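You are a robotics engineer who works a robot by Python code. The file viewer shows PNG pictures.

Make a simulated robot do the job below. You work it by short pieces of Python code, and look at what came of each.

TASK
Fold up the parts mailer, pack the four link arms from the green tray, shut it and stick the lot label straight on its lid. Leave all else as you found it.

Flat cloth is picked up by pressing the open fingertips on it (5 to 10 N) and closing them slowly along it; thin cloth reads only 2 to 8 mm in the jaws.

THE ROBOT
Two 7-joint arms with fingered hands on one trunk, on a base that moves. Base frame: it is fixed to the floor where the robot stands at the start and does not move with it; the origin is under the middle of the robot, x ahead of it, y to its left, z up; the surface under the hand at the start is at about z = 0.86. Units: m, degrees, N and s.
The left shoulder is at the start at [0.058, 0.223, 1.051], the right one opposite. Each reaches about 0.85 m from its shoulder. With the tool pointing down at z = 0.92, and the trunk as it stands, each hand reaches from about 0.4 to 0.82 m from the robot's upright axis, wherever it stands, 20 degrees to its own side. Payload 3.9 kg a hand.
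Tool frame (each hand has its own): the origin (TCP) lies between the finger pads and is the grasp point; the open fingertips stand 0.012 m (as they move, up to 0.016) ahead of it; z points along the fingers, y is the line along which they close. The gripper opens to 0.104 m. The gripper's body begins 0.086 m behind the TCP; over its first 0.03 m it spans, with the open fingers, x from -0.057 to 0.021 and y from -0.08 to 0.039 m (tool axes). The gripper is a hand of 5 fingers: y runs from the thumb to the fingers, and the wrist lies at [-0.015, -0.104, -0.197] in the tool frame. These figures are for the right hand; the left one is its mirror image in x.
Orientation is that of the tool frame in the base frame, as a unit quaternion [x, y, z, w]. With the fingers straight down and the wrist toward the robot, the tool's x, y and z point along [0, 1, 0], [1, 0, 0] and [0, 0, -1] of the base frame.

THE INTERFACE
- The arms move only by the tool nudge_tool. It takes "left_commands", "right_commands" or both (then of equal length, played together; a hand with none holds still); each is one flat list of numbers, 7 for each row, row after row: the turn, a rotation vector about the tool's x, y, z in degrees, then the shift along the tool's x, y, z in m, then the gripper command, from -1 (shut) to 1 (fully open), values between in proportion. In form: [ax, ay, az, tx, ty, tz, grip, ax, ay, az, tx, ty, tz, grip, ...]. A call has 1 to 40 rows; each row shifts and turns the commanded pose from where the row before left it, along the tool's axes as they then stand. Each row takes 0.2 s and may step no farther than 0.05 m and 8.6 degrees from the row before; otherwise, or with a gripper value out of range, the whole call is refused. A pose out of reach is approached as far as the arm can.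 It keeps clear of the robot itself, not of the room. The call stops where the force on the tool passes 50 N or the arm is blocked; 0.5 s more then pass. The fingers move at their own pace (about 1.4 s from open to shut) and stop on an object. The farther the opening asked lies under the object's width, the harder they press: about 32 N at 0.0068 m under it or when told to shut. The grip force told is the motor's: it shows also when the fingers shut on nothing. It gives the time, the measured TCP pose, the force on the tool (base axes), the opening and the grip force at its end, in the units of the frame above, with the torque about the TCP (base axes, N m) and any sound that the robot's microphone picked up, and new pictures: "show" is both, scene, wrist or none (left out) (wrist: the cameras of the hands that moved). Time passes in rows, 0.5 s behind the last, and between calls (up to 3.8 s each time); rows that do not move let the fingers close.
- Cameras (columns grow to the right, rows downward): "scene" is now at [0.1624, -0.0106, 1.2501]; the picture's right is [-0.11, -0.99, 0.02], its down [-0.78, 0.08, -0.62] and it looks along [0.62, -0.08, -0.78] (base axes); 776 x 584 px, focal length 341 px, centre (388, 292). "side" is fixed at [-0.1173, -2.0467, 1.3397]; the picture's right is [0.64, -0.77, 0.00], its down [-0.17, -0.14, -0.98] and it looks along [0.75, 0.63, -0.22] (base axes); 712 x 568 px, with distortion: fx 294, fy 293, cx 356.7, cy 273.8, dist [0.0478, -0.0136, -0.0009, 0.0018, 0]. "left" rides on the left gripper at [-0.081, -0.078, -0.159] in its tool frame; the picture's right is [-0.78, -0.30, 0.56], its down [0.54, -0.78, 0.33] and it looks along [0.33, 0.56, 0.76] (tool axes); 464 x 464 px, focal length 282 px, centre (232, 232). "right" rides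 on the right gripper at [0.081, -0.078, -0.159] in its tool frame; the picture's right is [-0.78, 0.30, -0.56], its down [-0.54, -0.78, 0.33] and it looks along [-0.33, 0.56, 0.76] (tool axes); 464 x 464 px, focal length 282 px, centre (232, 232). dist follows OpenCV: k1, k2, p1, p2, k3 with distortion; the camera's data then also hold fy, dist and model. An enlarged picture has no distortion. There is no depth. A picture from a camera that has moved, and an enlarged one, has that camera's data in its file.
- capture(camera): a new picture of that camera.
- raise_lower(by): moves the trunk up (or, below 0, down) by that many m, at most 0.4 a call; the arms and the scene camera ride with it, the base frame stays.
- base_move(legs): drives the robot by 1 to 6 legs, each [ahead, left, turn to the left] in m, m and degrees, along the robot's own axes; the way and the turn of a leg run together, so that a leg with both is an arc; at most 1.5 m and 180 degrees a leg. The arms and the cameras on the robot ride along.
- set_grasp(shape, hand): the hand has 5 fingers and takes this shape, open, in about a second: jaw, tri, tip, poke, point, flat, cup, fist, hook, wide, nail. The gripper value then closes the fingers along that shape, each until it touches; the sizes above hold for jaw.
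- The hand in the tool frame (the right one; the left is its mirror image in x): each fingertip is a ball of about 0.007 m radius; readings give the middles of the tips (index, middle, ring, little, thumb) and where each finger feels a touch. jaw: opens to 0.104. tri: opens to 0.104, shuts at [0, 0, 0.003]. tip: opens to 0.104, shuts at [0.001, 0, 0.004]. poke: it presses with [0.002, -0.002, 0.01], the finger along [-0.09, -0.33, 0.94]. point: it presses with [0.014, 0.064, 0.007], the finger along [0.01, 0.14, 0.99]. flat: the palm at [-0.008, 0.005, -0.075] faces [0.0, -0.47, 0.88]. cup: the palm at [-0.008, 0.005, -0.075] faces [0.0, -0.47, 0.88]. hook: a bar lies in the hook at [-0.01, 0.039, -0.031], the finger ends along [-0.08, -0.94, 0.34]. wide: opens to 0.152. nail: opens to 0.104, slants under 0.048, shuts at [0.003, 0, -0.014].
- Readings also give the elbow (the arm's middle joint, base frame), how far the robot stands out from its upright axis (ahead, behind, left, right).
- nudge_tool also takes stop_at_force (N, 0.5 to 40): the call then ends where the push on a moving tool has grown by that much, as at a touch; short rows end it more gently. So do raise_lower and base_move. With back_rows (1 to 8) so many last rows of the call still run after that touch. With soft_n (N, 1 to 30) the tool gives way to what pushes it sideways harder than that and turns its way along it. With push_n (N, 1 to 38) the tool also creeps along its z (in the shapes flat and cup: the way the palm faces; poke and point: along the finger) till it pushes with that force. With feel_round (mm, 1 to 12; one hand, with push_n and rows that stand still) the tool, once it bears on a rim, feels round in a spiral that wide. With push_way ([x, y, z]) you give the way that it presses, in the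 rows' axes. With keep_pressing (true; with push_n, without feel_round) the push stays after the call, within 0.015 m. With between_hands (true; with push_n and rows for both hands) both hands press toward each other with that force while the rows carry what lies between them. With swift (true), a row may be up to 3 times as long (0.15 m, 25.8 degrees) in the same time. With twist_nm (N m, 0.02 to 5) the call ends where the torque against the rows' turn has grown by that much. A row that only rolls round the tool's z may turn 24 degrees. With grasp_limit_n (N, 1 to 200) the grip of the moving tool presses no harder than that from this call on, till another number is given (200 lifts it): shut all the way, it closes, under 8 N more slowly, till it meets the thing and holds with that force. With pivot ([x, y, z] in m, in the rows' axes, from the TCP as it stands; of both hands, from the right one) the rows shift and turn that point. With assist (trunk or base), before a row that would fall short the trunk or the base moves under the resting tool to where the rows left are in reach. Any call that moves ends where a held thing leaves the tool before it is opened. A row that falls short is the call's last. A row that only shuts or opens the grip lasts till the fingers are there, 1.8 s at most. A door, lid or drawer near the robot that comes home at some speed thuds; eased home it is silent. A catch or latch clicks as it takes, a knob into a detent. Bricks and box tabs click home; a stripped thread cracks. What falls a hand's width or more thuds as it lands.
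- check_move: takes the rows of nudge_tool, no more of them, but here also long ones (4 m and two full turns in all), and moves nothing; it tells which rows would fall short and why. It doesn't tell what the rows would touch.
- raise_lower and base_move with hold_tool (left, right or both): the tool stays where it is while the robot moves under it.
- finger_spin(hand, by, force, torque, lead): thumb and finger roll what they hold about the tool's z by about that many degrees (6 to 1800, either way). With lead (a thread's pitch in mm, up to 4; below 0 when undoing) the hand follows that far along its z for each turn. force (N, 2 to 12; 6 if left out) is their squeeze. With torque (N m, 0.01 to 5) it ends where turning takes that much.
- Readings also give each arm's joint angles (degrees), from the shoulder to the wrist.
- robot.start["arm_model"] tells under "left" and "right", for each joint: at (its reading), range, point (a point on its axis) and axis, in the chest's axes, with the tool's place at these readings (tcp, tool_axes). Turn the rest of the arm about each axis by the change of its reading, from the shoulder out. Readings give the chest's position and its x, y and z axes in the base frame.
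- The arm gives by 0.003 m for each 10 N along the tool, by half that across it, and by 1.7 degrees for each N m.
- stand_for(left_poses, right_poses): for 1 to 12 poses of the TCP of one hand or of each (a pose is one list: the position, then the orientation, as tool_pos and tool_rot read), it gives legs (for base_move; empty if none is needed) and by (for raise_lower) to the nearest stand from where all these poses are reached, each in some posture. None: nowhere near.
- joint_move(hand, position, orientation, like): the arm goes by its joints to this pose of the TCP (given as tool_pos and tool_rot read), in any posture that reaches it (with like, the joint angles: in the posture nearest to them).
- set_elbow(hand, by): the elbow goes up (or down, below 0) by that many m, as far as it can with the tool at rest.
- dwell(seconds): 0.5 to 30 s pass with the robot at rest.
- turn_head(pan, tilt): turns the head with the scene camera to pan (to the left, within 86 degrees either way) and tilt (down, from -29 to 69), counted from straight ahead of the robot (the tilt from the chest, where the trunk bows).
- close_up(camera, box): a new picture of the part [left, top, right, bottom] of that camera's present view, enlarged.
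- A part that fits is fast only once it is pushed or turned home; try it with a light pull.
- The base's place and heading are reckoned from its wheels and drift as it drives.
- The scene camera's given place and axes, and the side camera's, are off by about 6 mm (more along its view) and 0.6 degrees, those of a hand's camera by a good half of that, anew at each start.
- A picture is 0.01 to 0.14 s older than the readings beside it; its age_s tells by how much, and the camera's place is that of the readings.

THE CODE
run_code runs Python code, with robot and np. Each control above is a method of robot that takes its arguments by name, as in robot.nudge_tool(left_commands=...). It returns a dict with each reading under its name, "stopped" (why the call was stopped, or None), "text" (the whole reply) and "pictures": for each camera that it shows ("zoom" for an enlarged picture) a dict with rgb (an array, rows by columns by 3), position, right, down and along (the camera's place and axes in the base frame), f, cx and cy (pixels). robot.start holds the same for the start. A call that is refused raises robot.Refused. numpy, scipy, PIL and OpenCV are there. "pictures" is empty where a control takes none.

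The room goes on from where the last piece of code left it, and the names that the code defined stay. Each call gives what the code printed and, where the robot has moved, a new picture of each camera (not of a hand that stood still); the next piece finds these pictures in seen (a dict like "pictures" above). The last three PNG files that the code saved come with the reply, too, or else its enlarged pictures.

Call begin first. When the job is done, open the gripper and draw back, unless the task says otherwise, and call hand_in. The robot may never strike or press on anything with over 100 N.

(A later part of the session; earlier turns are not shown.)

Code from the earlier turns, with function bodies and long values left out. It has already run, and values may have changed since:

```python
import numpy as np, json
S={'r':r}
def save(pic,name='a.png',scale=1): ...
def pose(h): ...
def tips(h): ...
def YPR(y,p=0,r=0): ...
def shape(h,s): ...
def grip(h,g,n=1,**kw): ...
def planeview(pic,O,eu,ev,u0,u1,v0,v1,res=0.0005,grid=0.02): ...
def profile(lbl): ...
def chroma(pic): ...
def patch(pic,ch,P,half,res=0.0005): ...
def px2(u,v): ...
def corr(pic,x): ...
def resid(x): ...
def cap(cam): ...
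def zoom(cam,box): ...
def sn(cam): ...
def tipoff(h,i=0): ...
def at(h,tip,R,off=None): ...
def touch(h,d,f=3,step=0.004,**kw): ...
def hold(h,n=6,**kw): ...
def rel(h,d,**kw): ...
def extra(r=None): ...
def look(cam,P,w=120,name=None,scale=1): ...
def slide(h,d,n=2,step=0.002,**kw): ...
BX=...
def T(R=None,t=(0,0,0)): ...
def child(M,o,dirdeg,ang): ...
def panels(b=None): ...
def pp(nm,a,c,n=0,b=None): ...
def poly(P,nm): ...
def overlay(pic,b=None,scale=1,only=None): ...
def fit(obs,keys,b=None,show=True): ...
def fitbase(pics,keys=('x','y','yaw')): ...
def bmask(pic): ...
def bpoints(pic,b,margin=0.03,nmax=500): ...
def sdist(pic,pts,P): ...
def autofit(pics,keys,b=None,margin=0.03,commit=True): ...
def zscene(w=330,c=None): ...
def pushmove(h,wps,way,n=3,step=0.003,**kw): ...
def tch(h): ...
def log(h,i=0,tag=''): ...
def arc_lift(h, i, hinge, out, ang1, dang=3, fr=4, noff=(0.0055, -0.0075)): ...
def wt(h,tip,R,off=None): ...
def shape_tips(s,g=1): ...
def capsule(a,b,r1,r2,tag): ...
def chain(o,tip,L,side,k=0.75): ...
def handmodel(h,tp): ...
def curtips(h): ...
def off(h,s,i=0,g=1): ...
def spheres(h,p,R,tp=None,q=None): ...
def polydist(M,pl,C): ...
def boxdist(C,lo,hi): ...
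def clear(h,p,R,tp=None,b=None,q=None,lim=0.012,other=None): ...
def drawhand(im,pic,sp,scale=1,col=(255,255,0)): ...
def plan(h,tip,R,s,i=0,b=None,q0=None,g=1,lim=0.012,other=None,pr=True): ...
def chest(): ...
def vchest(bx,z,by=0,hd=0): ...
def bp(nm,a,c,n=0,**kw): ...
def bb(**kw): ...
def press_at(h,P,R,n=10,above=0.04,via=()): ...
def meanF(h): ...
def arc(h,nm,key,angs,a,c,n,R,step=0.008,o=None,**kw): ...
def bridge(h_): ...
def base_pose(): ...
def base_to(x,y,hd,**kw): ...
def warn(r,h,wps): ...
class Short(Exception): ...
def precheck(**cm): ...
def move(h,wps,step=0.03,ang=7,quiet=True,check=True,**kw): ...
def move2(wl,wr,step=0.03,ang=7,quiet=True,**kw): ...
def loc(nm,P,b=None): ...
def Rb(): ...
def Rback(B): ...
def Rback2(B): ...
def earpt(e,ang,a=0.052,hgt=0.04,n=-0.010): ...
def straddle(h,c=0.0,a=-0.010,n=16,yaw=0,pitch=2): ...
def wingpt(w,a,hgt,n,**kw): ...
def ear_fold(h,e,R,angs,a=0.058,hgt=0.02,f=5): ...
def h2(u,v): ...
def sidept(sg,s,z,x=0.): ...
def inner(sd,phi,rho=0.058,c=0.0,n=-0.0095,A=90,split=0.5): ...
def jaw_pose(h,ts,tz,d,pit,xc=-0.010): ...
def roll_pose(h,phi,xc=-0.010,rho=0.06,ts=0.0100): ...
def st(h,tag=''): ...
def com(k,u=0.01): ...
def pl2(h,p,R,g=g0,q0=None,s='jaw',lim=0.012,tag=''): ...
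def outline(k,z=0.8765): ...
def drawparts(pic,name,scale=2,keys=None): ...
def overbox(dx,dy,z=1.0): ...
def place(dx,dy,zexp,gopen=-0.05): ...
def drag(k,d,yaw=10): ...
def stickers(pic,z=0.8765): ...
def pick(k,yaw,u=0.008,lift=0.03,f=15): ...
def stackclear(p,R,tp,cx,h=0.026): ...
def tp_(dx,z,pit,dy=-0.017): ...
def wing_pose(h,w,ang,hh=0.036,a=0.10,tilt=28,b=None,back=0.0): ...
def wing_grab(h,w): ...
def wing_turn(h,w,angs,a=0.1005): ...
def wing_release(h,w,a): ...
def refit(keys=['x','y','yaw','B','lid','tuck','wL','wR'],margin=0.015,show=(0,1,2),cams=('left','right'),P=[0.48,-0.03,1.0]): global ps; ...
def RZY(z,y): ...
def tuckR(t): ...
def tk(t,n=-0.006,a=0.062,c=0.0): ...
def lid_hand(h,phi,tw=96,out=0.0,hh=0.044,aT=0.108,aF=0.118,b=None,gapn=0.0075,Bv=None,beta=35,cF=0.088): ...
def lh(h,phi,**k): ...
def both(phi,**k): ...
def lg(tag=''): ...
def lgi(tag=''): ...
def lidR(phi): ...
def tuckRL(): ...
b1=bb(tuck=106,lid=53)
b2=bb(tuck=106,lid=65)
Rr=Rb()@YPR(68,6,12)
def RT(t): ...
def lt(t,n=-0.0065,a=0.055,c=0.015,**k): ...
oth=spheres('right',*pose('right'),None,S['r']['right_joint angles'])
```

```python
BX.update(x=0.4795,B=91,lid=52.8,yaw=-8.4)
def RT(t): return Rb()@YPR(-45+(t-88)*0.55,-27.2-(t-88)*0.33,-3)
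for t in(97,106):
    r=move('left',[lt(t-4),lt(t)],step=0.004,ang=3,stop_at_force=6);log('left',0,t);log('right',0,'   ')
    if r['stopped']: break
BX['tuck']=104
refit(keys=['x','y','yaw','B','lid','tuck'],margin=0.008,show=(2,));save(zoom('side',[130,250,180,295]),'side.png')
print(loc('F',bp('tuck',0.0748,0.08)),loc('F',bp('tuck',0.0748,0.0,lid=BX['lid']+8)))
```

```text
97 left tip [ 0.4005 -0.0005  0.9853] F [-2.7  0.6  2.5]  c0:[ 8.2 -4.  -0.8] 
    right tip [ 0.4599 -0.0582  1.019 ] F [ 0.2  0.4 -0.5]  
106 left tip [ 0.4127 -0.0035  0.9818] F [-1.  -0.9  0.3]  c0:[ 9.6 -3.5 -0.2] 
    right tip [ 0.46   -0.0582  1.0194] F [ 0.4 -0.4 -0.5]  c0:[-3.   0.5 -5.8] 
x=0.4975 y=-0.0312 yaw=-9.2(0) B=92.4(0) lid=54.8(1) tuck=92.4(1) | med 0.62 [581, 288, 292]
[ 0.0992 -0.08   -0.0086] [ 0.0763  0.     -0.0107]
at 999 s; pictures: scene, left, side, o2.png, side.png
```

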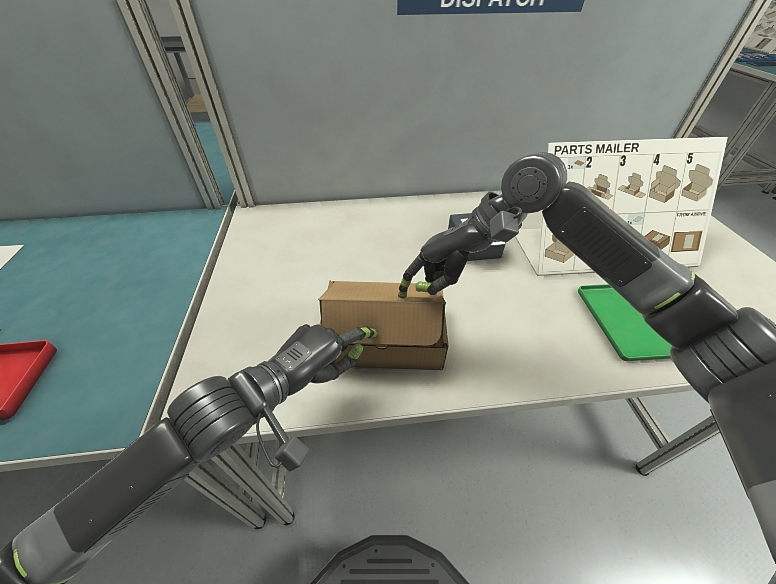

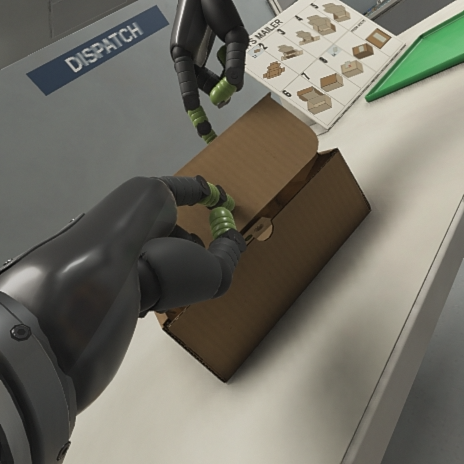

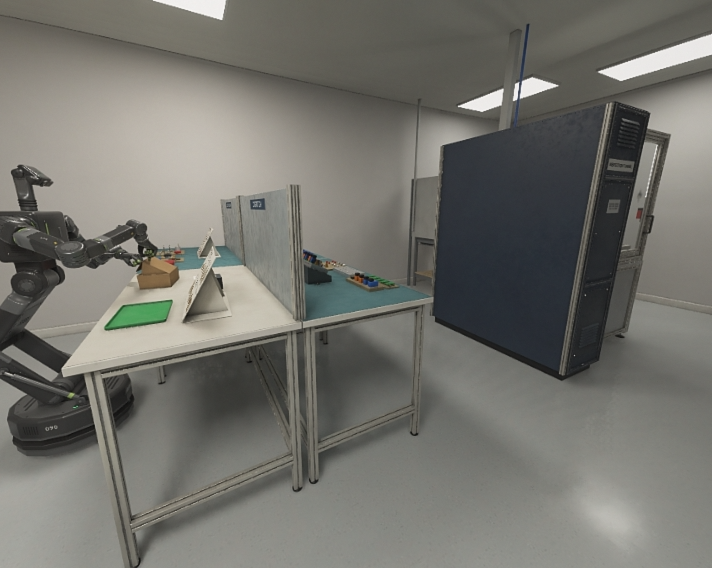

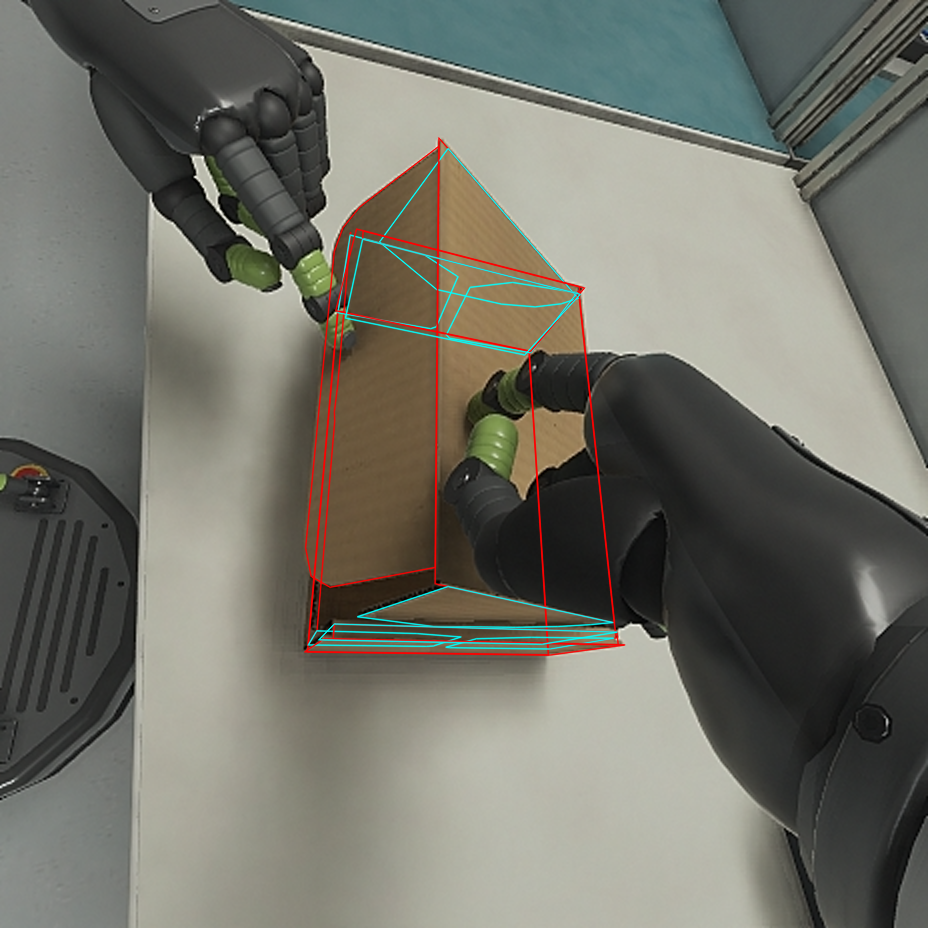

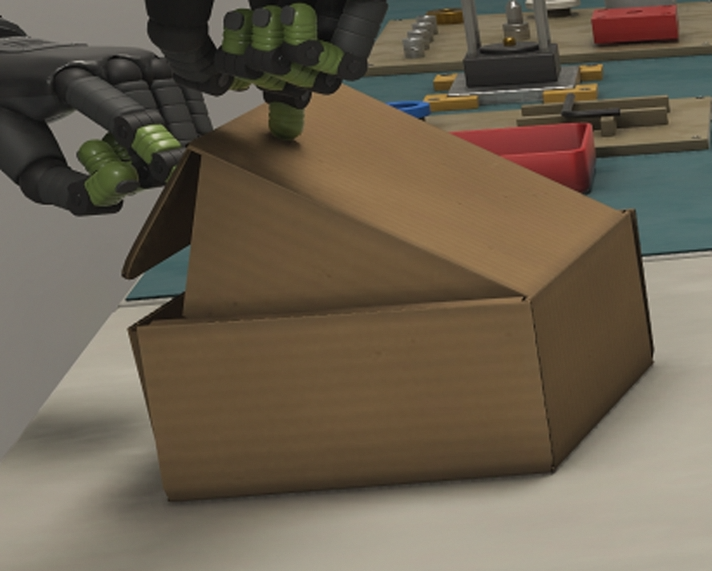

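```python
BX.update(x=0.4965,B=91.5,lid=55.7)
print(loc('tuck',tips('left')[0]))
Ps=bp('B',0.064,-0.005,-0.0085)
for R in(Rb()@YPR(60,8,0),Rb()@YPR(50,12,5),Rb()@YPR(68,6,12)): plan('right',Ps,R,'point',lim=0.015)
Rs=Rb()@YPR(55,12,0)
plan('right',Ps,Rs,'point',lim=0.015);plan('right',Ps,Rs,'point',b=bb(lid=70),lim=0.015)
```

```text
[ 0.0552  0.0139 -0.0088]
right [ 0.578 -0.049  0.926] [50.8  8.   0. ] [ 67  20 -62  70  70 -71 -17]  {'B': 'i3:0 i2:1 t3:7', 'lid': 't2:-9 t3:-8 i2:2'}
right [ 0.578 -0.049  0.926] [40.8 12.   5. ] [ 67  19 -62  70  69 -75  -3]  {'B': 'i3:0 i2:2 m1:8', 'lid': 't2:-7 t3:-6 i2:3'}
right [ 0.578 -0.049  0.926] [58.8  6.  12. ] [ 68  14 -57  49  84 -77 -36]  {'B': 'i3:-1 t3:3 i2:4', 'lid': 't2:-4 t3:-3 i2:5'}
right [ 0.578 -0.049  0.926] [45.8 12.   0. ] [ 69  19 -64  70  68 -74  -9]  {'B': 'i3:0 i2:1 t3:9', 'lid': 't2:-7 t3:-7 i2:2'}
right [ 0.578 -0.049  0.926] [45.8 12.   0. ] [ 69  19 -64  70  68 -74  -9]  {'B': 'i3:0 i2:1 t3:9', 'lid': 't2:0 t3:1 i2:2'}
at 999 s; pictures: none, as the robot has not moved
```

```python
for R in(Rb()@YPR(70,0,-15),Rb()@YPR(60,10,-20),Rb()@YPR(45,20,-10)): plan('right',Ps,R,'point',lim=0.015)
for R in(Rb()@YPR(80,0,0),Rb()@YPR(85,-5,-10),Rb()@YPR(90,-10,0)): plan('right',Ps,R,'tip',g=-1,lim=0.015)
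```

```text
right [ 0.578 -0.049  0.926] [ 60.8   0.  -15. ] [ 61  26 -61  80  64 -60 -28]  {'B': 'i2:-4 i3:-3 t3:6', 'lid': 't2:-9 t1:-6 t3:-6'}
right [ 0.578 -0.049  0.926] [ 50.8  10.  -20. ] [ 67  22 -68  84  51 -71  -9]  {'B': 'i2:-4 i3:-3 i1:11', 'lid': 't2:-9 t3:-8 i2:-4'}
right [ 0.578 -0.049  0.926] [ 35.8  20.  -10. ] [ 73  14 -70  72  57 -83   5]  {'B': 'i3:0 i2:1 t3:13', 'lid': 't2:-6 t3:-6 i2:2'}
right [ 0.578 -0.049  0.926] [70.8  0.   0. ] [ 69   8 -57  48  82 -70 -50]  {'B': 't2:-6 t3:-6 i3:0', 'lid': 't2:-6 t3:-5 i2:1'}
right [ 0.578 -0.049  0.926] [ 75.8  -5.  -10. ] [ 64  14 -57  60  81 -63 -55]  {'B': 't2:-7 t3:-6 i2:-3', 'lid': 't2:-6 t3:-4 i2:-3'}
right [ 0.578 -0.049  0.926] [ 80.8 -10.   -0. ] [ 68   6 -50  37  91 -74 -71]  {'B': 't2:-2 t3:-1 i2:-1', 'lid': 't2:-1 i2:0 i3:1'}
at 999 s; pictures: none, as the robot has not moved
```

```python
Ps=bp('B',0.069,-0.005,-0.0085)
for R in(Rb()@YPR(68,6,22),Rb()@YPR(60,8,28),Rb()@YPR(55,10,35),Rb()@YPR(45,15,40)): plan('right',Ps,R,'point',lim=0.015)
print(loc('base',Ps))
```

```text
right [ 0.578 -0.049  0.931] [58.8  6.  22. ] [ 72   8 -54  32  89 -83 -42]  {'B': 'i3:-1 i2:6 t3:8', 'lid': 't2:3 t3:4 i3:5'}
right [ 0.578 -0.049  0.931] [50.8  8.  28. ] [ 69  11 -53  38  89 -82 -29]  {'B': 'i3:-1 i2:7 t3:8', 'lid': 't2:2 t3:3 i3:6'}
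right [ 0.578 -0.049  0.931] [45.8 10.  35. ] [ 68  11 -52  36  91 -83 -23]  {'B': 'i3:-1 m2:3 m1:4', 'lid': 't2:3 m2:3 t3:3', 'wR': 'r2:13 r3:13', 'rR': 'r2:15 r3:15', 'iR': 'r2:14 r3:15'}
right [ 0.578 -0.049  0.931] [35.8 15.  40. ] [ 65  15 -52  47  91 -80  -5]  {'B': 'm1:-3 m2:-3 r2:-2', 'eBR': 'l2:10 l3:10', 'lid': 'm1:-3 m2:-3 r2:-2', 'wR': 'l2:5 l3:5 r2:8', 'sR': 'l2:10 l3:11', 'rR': 'l2:6 l3:6 r2:12', 'iR': 'l2:6 l3:6 r2:12'}
[ 0.0832 -0.005   0.0692]
at 999 s; pictures: none, as the robot has not moved
```

```python
move('left',[lt(86,lid=53),lt(78,lid=50)],step=0.004,ang=3,stop_at_force=6) if False else None
rel('right',[0.005,0,0.02],step=0.01)
move('left',[lt(88,lid=53),lt(82,lid=50)],step=0.004,ang=3,stop_at_force=6);log('left',0,'ease')
Rs=Rb()@YPR(62,6,14);Ph=bp('lid',0.010,-0.01,-0.0075,lid=51)
plan('right',Ph,Rs,'point',b=bb(lid=51),lim=0.015)
move('right',[at('right',(0.53,-0.06,1.03),Rs),at('right',Ph+[0.005,0,0.03],Rs),at('right',Ph+[0,0,0.012],Rs)],step=0.015)
BX['tuck']=82;BX['lid']=51
refit(keys=['x','y','yaw','B','lid','tuck'],margin=0.008,show=(2,));save(zoom('side',[130,250,180,295]),'side.png')
print(loc('lid',tips('right')[0]))
```

```text
ease left tip [ 0.4152 -0.0026  1.0041] F [-1.7 -0.3  0.8]  c0:[ 6.6 -5.7 -0.9] 
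right [ 0.565 -0.052  0.956] [52.8  6.  14. ] [ 67  20 -56  62  83 -78 -22]  {'B': 'i3:5', 'lid': 'i3:-2 t2:8 t3:9'}
x=0.4983 y=-0.0315 yaw=-9.1(0) B=92.5(0) lid=50.6(0) tuck=81.5(1) | med 0.53 [328, 289, 616]
[ 0.0163 -0.0094 -0.0182]
at 1007 s; pictures: scene, right, left, side, o2.png, side.png
```

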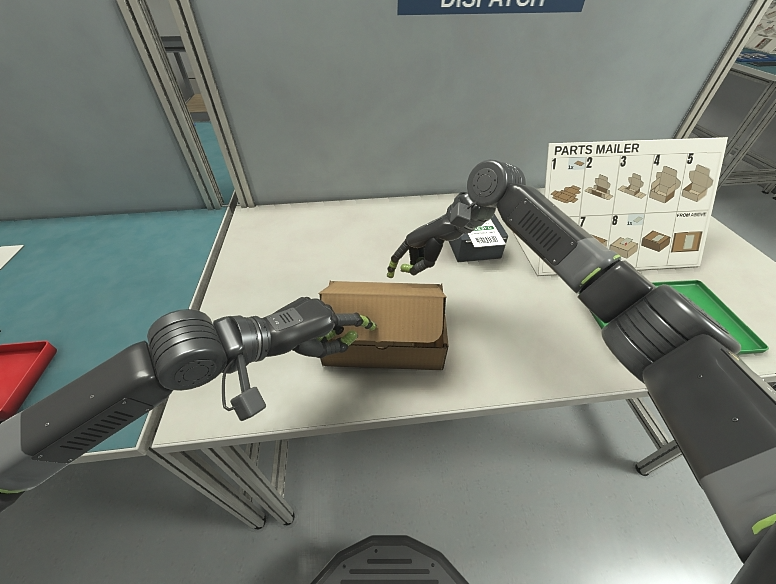

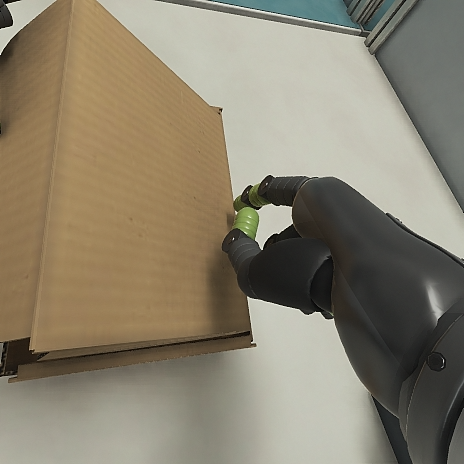

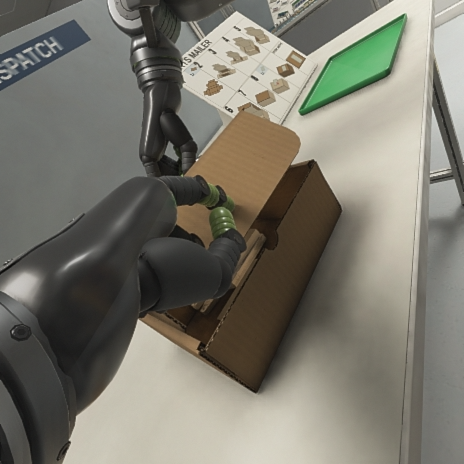

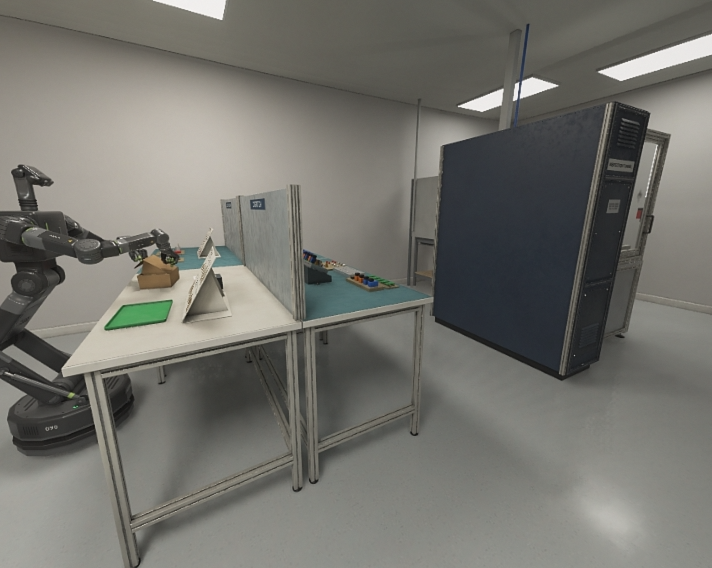

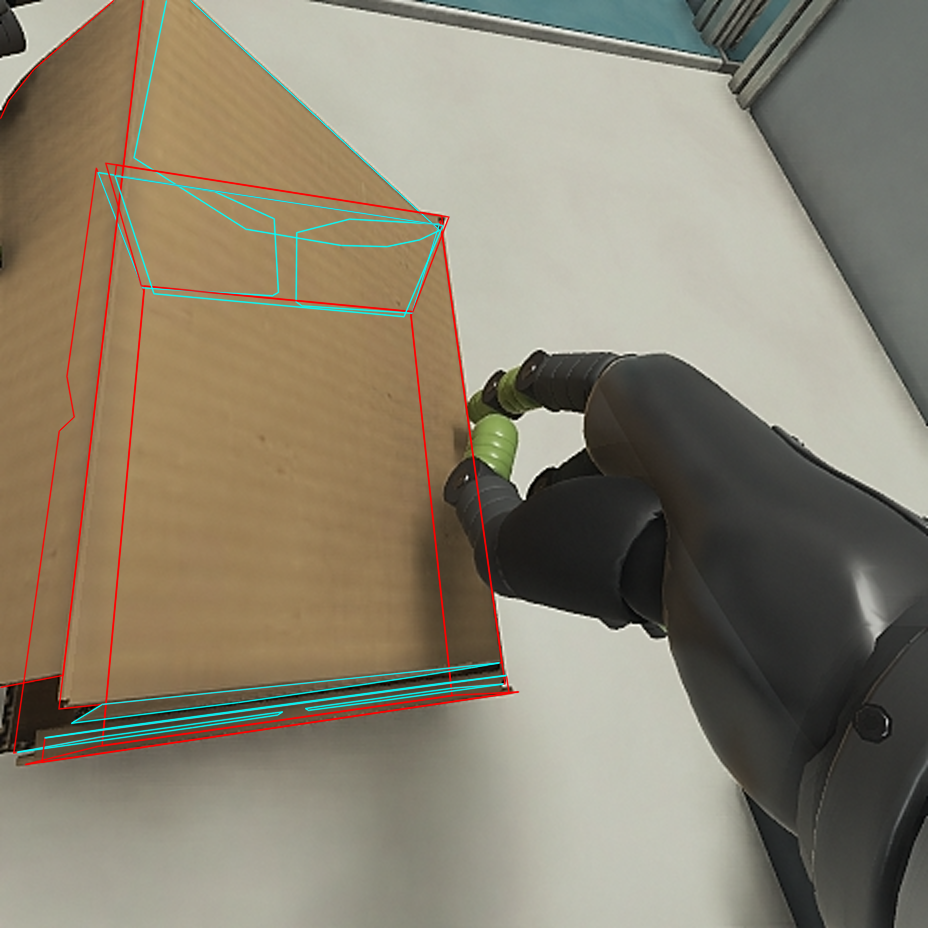

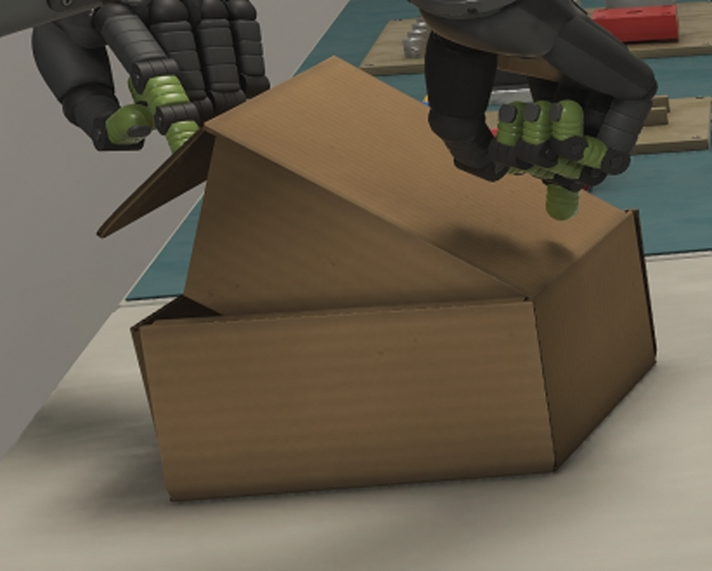

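```python
BX.update(x=0.4975,B=92,lid=51.1)
rel('right',[-0.003,0,0]);touch('right',[0,0,-0.02],2);log('right',0,'touch');hold('right',9);log('right',0,'hold');print(loc('lid',tips('right')[0]))
for t in(90,98,106):
    r=move('left',[lt(t-4,a=0.05),lt(t,a=0.05)],step=0.004,ang=3,stop_at_force=6);log('left',0,t);log('right',0,'   ')
    if r['stopped']: break
BX['tuck']=103
refit(keys=['x','y','yaw','B','lid','tuck'],margin=0.008,show=(1,));save(zoom('side',[130,250,180,295]),'side.png')
print(loc('F',bp('tuck',0.0748,0.08)),loc('F',bp('tuck',0.0748,0.0,lid=BX['lid']+8)),loc('tuck',tips('left')[0]))
```

```text
touch right tip [ 0.5632 -0.0522  0.9558] F [-0.3  0.1  1.7]  c0:[-3.4  0.6 -5.4] stopped in row 5 (right hand): the force on the tool changed
t 1010.1 stopped: None
  right p [ 0.5366 -0.1098  0.9555] ypr [52.5  5.  14.1] F [ 1.2 -0.8  5.2] T [ 0.27 -0.16 -0.08] w 0.0959 ff 0.1 J [ 66  20 -56  63  83 -76 -22]
  > left_mean force: [-1.32, 0.22, 0.81]
  > left_touch: [[-0.0095, 0.068, 0.0058], -, -, -, -]
  > right_mean force: [0.38, -1.04, 4.16]
  > right_still pressing with: 9
  > right_touch: [[0.017, 0.0658, 0.0036], -, -, -, -]
hold right tip [ 0.5646 -0.0516  0.9542] F [ 1.2 -0.8  5.2]  c0:[-1.9  4.4 -3.7] 
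[ 0.0096 -0.0092 -0.0059]
90 left tip [ 0.4173 -0.0063  0.9994] F [-1.5  1.1  1.1]  c0:[ 6.7 -4.7 -2.2] 
    right tip [ 0.5655 -0.0511  0.9541] F [ 2.1 -1.3  9.4]  c0:[-2.5  2.6 -5.3] 
98 left tip [ 0.4262 -0.0047  0.9945] F [-3.4 -0.9  1.7]  c0:[ 7.2 -4.8 -1.6] 
    right tip [ 0.5659 -0.0501  0.9541] F [ 3.5 -0.5  9. ]  c0:[-2.4  4.5 -4.8] 
106 left tip [ 0.4306 -0.004   0.9869] F [-3.1 -1.2  2.2]  c0:[ 7.6 -3.9 -0. ] 
    right tip [ 0.5666 -0.0493  0.9546] F [2.9 1.  8.6]  c0:[-3.1  4.2 -4.8] 
x=0.5001 y=-0.0314 yaw=-9.7(0) B=93.7(0) lid=51.2(0) tuck=103.7(0) | med 0.9 [672, 313, 464]
[ 0.098  -0.08    0.0034] [0.0771 0.     0.0014] [ 0.0478  0.0153 -0.0045]
at 1014 s; pictures: scene, right, left, side, o1.png, side.png
```

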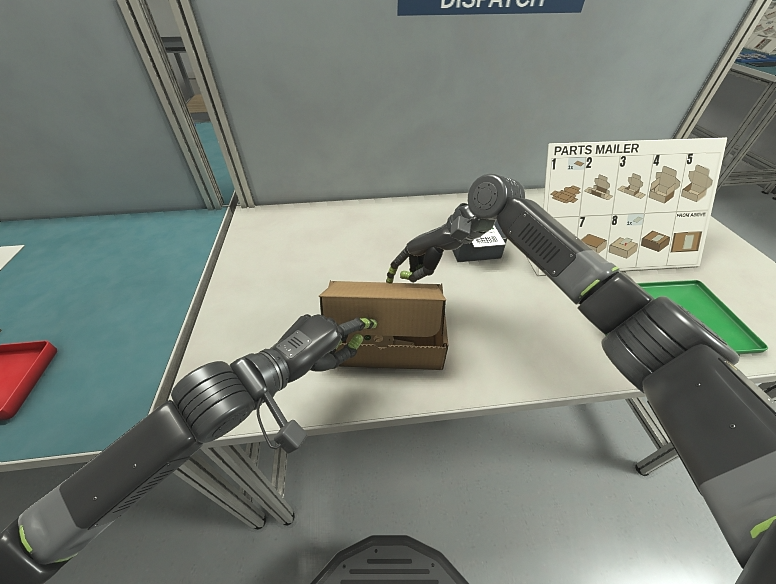

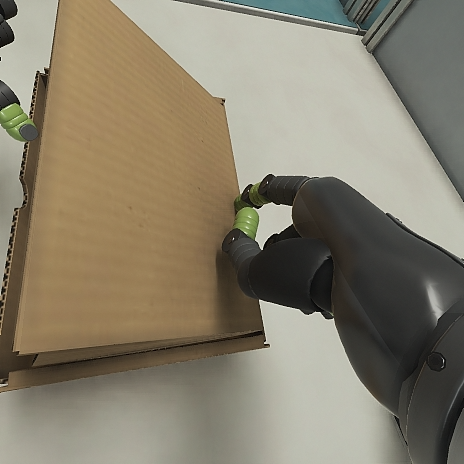

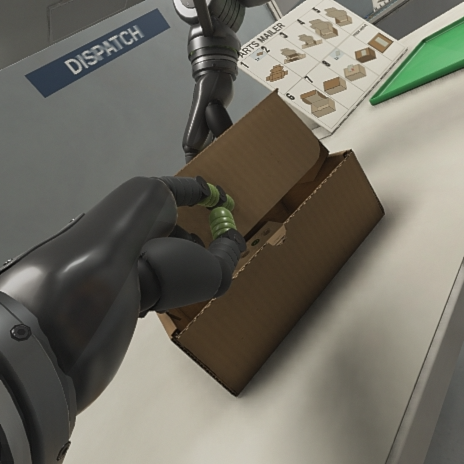

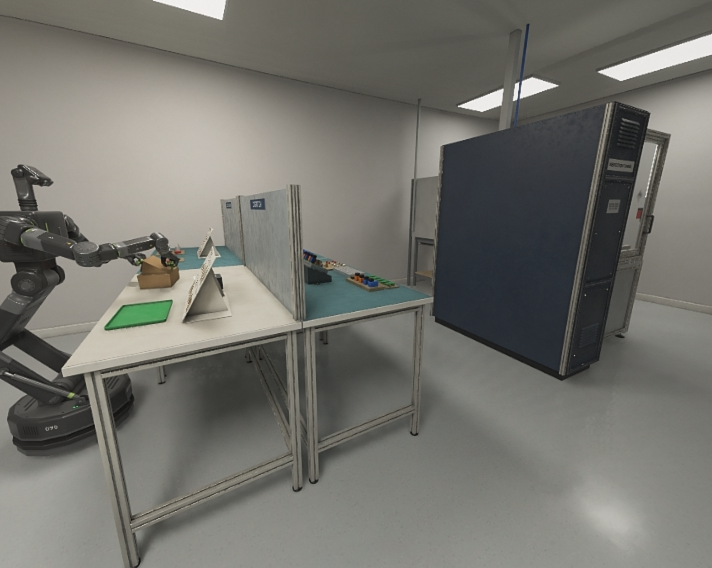

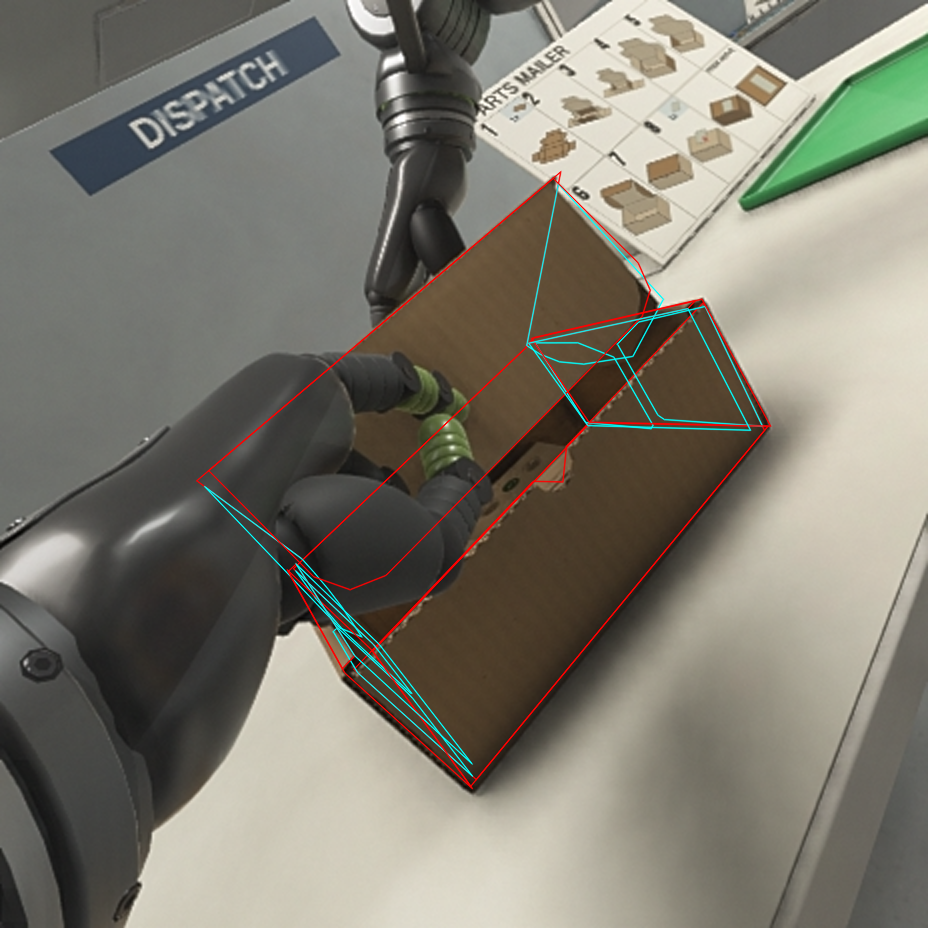

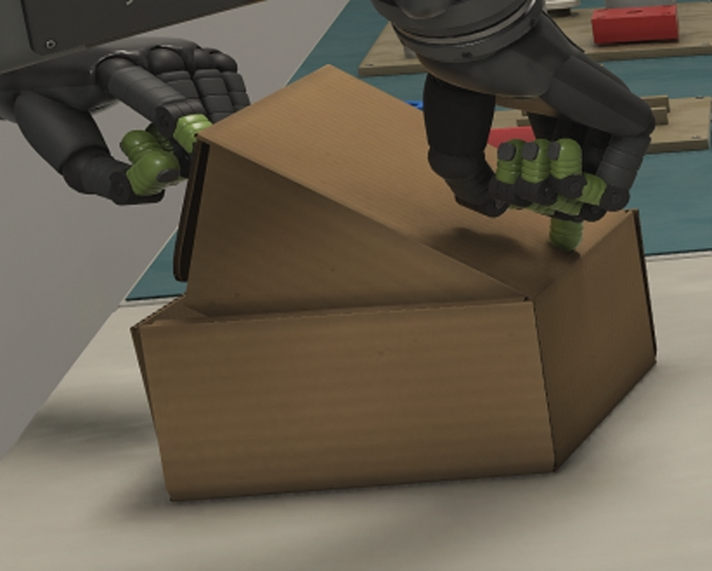

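```python
R0=pose('left')[1];l0=loc('tuck',tips('left')[0]);ph0=BX['lid'];t0=BX['tuck']
def lt2(dphi,dt): return at('left',bp('tuck',l0[0],l0[1],l0[2],tuck=t0+dt,lid=ph0+dphi),R0)
for dphi,dt in((2,2.5),(6,3),(10,3),(13,2.5)):
    r=move('left',[lt2(dphi,dt)],step=0.003,stop_at_force=4);log('left',0,dphi);log('right',0,'   ')
    if r['stopped']: break
BX['lid']=ph0+dphi;BX['tuck']=t0+2
zs=look('scene',[0.46,-0.03,0.95],170);save(zs,'o0.png');save(cap('left'),'o1.png',2);save(zoom('side',[130,250,180,295]),'side.png')
```

```text
2 left tip [ 0.4299 -0.0038  0.9817] F [-3.5  0.   1.4]  c0:[ 8.6 -1.7 -0.5] 
    right tip [ 0.5652 -0.0504  0.9537] F [ 3.8 -0.4  9.6]  c0:[-1.3  4.6 -4. ] 
6 left tip [ 0.4288 -0.0042  0.9707] F [-2.7  0.6  0.8]  c0:[ 9.2 -3.1  0.2] 
    right tip [ 0.5647 -0.0512  0.9538] F [3.7 0.8 8.8]  c0:[-0.9  4.2 -3.8] 
10 left tip [ 0.4267 -0.0039  0.9595] F [-1.6  0.5  0.9]  c0:[ 9.7 -3.4 -0.3] 
    right tip [ 0.5649 -0.0507  0.9536] F [3.3 1.  8.1]  c0:[-1.4  4.6 -3.7] 
13 left tip [ 0.4293 -0.0018  0.9528] F [-2.   0.2  0.6]  c0:[ 8.  -4.4  0.2] 
    right tip [ 0.5644 -0.0507  0.9537] F [2.5 0.  9.5]  c0:[-0.4  3.9 -4.5]
at 1018 s; pictures: scene, right, left, side, o0.png, o1.png, side.png
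```

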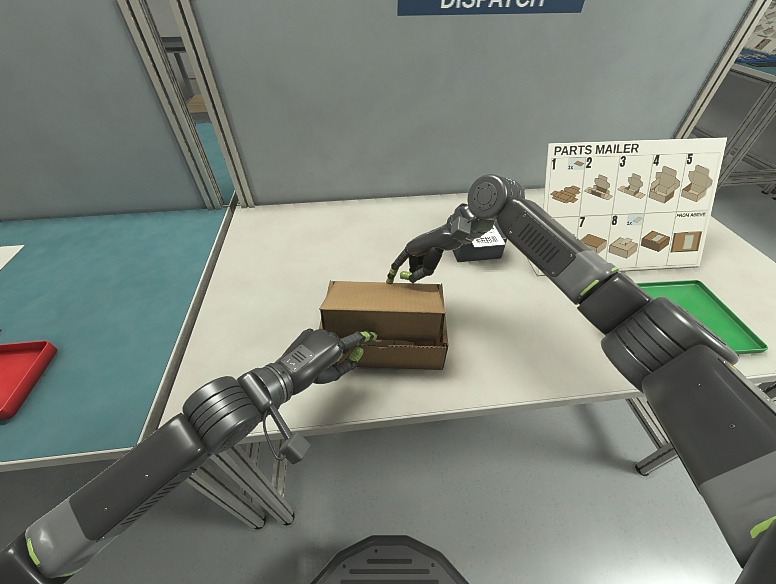

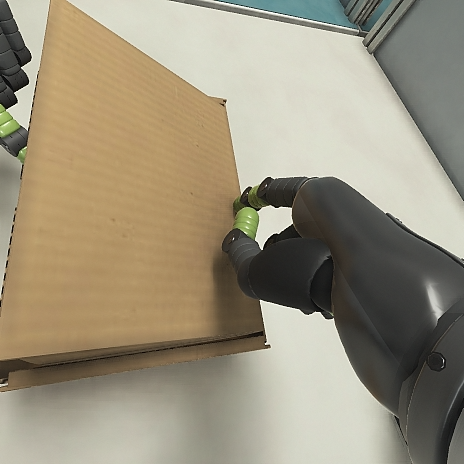

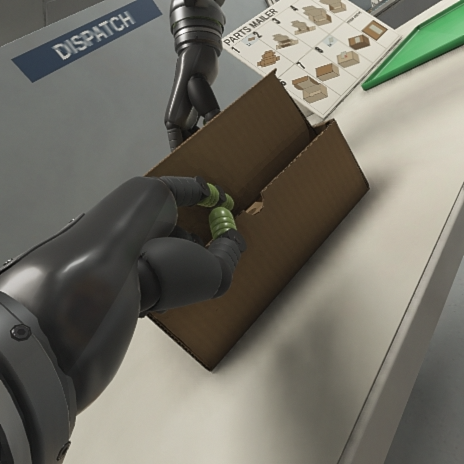

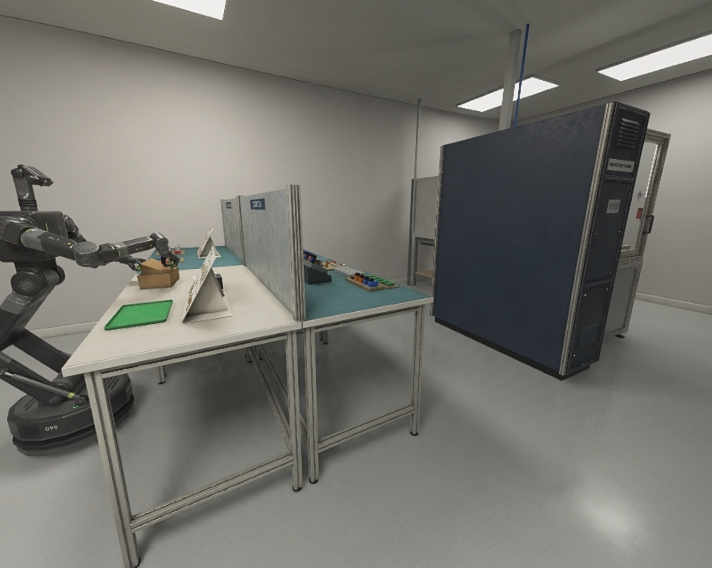

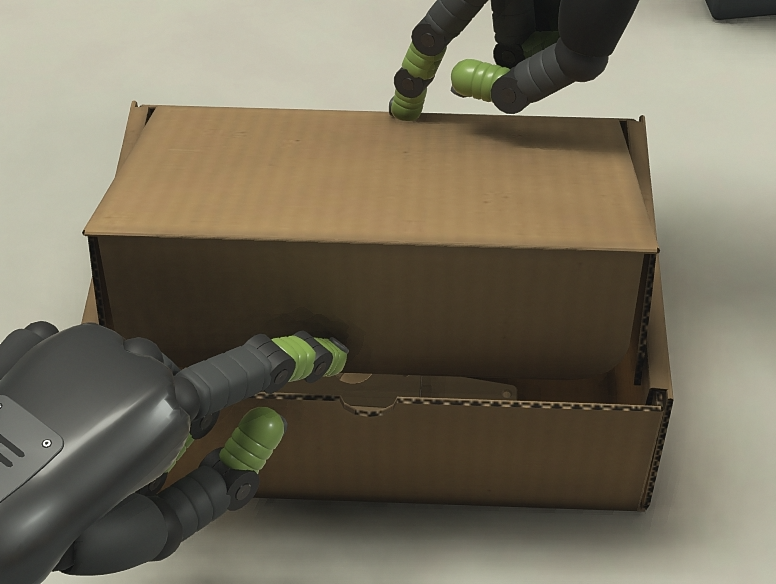

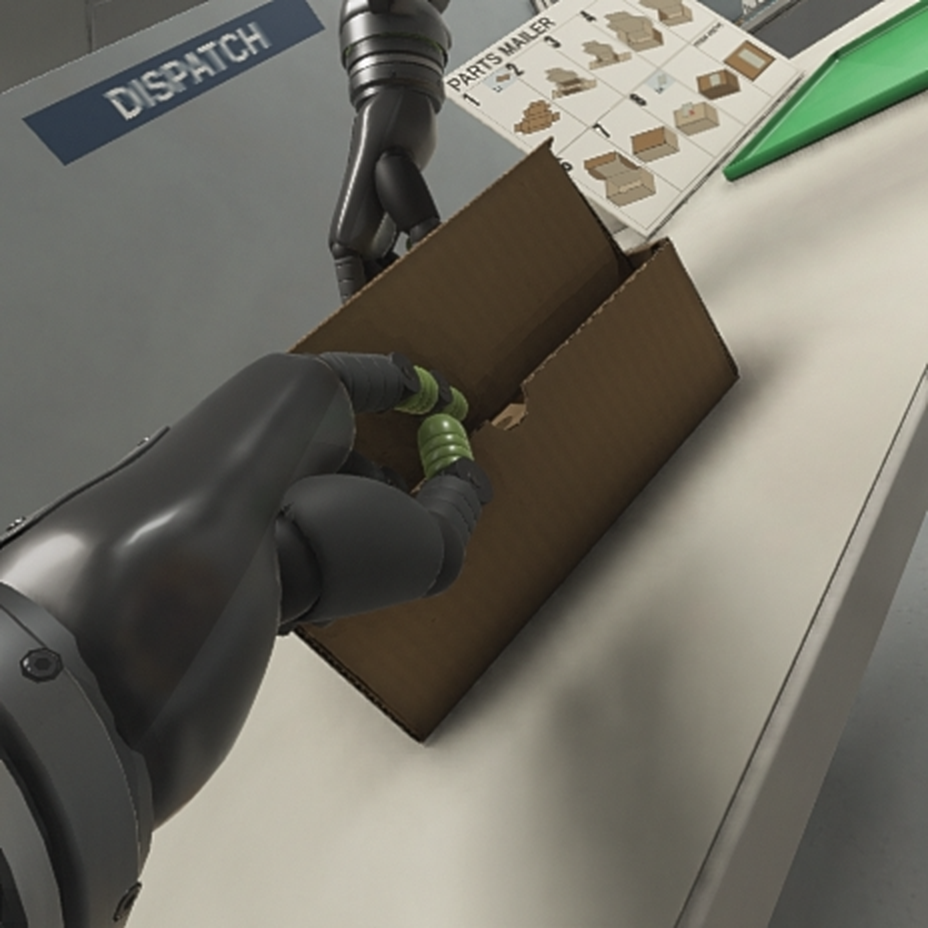

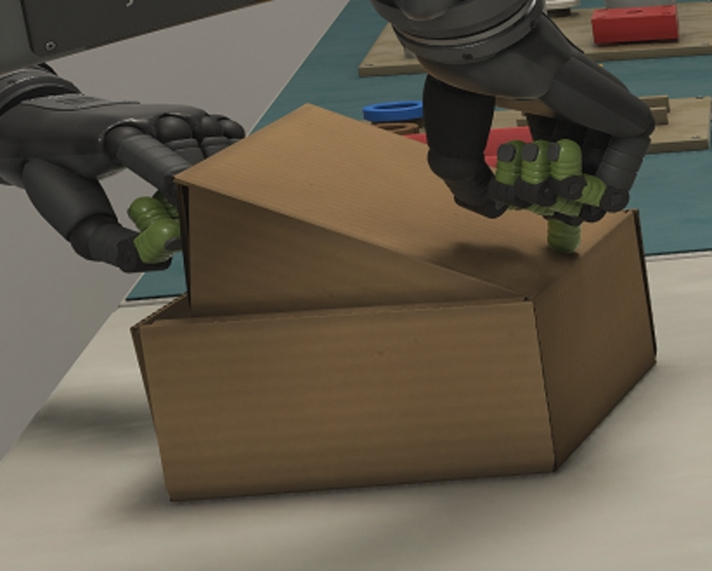

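```python
BX.update(x=0.4985,yaw=-9.4,F=85.5)
zs=look('scene',[0.48,-0.03,0.95],260);autofit([zs,cap('left'),cap('right')],['x','y','yaw','B','lid'],margin=0.008)
print(loc('tuck',tips('left')[0]),loc('F',tips('left')[0]),loc('F',bp('tuck',0.0748,0.0)))
r=hold('right',18);r=hold('right',18);log('right',0)
touch('left',Rb()@np.array([-0.006,0,-0.001]),4,step=0.002);log('left',0,'ease')
touch('left',Rb()@np.array([-0.006,0,0.0]),4,step=0.002);log('left',0,'ease')
save(look('scene',[0.46,-0.03,0.95],170),'o0.png');save(zoom('side',[130,250,180,295]),'side.png')
```

```text
x=0.4981 y=-0.0307 yaw=-9.2(0) B=91.2(0) lid=62.6(0) | med 0.64 [454, 267, 440]
[ 0.0584  0.0175 -0.0021] [ 0.0902 -0.0175  0.0111] [0.0739 0.     0.0089]
t 1019.8 stopped: None
  right p [ 0.5377 -0.1078  0.951 ] ypr [52.5  3.3 14.2] F [ 1.9 -2.7 15.3] T [ 0.97 -0.42 -0.23] w 0.0 ff 0.1 J [ 66  20 -55  63  83 -75 -23]
  > left_mean force: [-1.34, 1.5, 0.51]
  > left_touch: [[-0.0101, 0.0699, 0.006], -, -, -, -]
  > right_mean force: [0.92, -2.27, 14.23]
  > right_still pressing with: 18
  > right_touch: [[0.0186, 0.0653, 0.005], -, -, -, -]
t 1020.9 stopped: None
  right p [ 0.5388 -0.1093  0.9501] ypr [52.5  3.  14.4] F [-0.3 -2.4 18.6] T [ 1.16 -0.45 -0.12] w 0.0 ff 0.1 J [ 65  20 -55  62  83 -75 -24]
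  > left_mean force: [-1.44, 1.82, -0.36]
  > left_touch: [[-0.0093, 0.0686, 0.005], -, -, -, -]
  > right_mean force: [-0.07, -2.89, 16.56]
  > right_still pressing with: 18
  > right_touch: [[0.0179, 0.0662, 0.0053], -, -, -, -]
 right tip [ 0.567  -0.0506  0.9498] F [-0.3 -2.4 18.6]  c0:[-2.8  5.  -3.8] 
ease left tip [ 0.4249 -0.003   0.9515] F [-2.7 -0.1  0.1]  c0:[ 6.6 -3.5 -1.4] 
ease left tip [ 0.4191 -0.0031  0.9517] F [-1.   0.1 -0.2]  c0:[ 7.6 -2.9 -0.7]
at 1024 s; pictures: scene, left, side, o0.png, side.png
```

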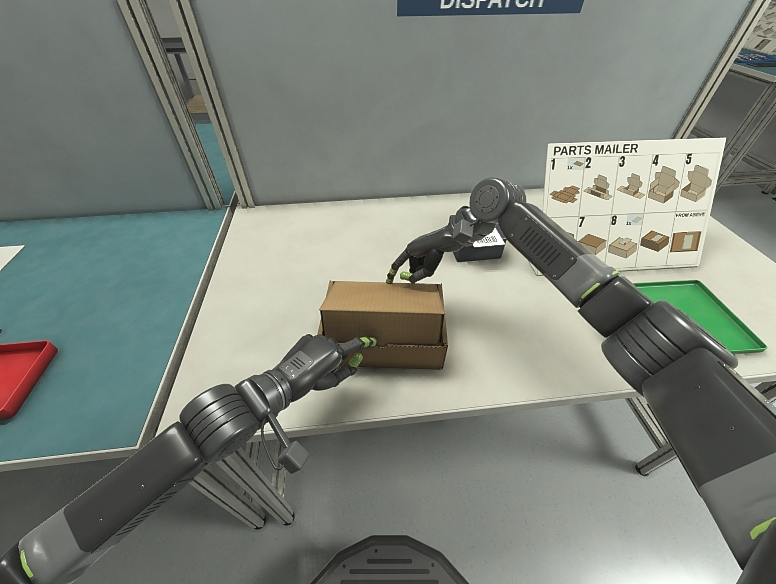

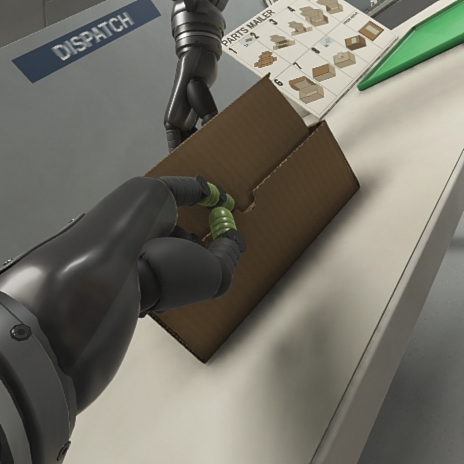

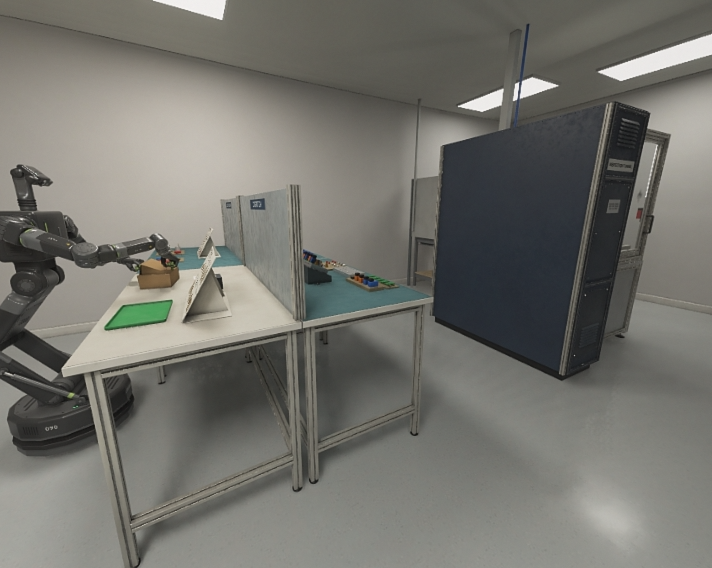

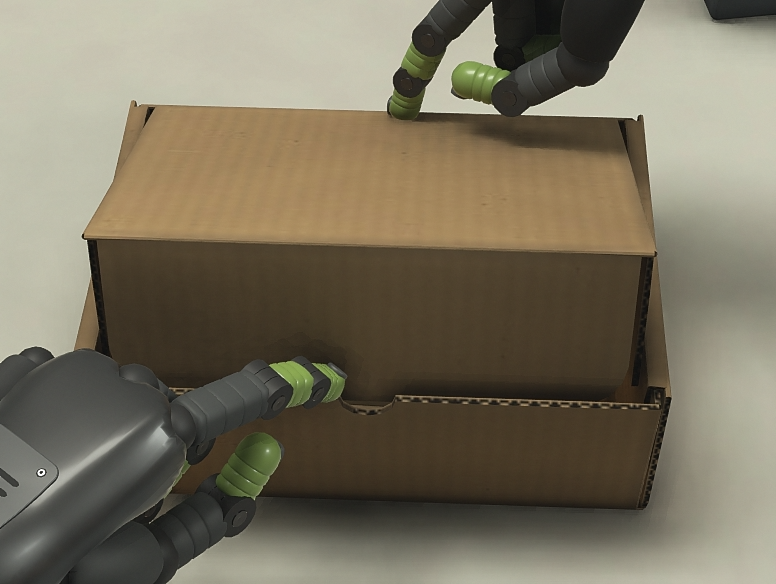

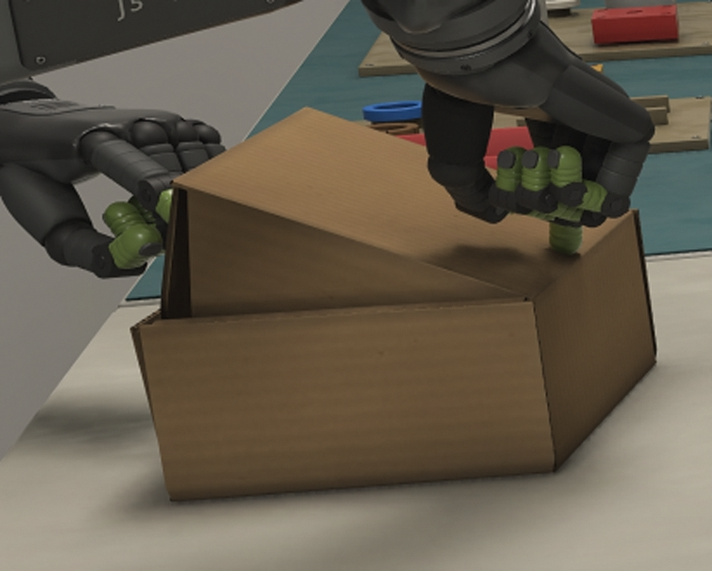

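```python
touch('left',Rb()@np.array([-0.010,0,0.0005]),4,step=0.002);log('left',0,'off')
rel('left',Rb()@np.array([-0.025,0.005,0.015]),step=0.01)
BX.update(lid=63.3,tuck=100)
RL2=Rb()@YPR(-55,3,-10)
plan('left',bp('lid',0.128,0.02,-0.0075),RL2,'point',other=spheres('right',*pose('right'),None,S['r']['right_joint angles']),lim=0.02)
plan('left',bp('lid',0.128,0.02,-0.0075,lid=90),RL2,'point',b=bb(lid=90,tuck=88),other=spheres('right',*pose('right'),None,S['r']['right_joint angles']),lim=0.02)
save(look('scene',[0.46,-0.03,0.95],170),'o0.png')
```

```text
off left tip [ 0.4087 -0.0008  0.9523] F [ 0.3 -0.1  0.2]  
left [ 0.464 -0.005  1.006] [-64.2   3.  -10. ] [ 52  32 -39 102  73 -87  -3]  {'lid': 'i3:-2 i2:13 t3:16', 'tuck': 'i3:16 t3:17 t2:20'}
left [ 0.449 -0.002  0.949] [-64.2   3.  -10. ] [ 43  32 -39 104  69 -83  -6]  {'lid': 'i3:-1 i2:13', 'tuck': 'i3:16'}
at 1026 s; pictures: scene, left, side, o0.png
```

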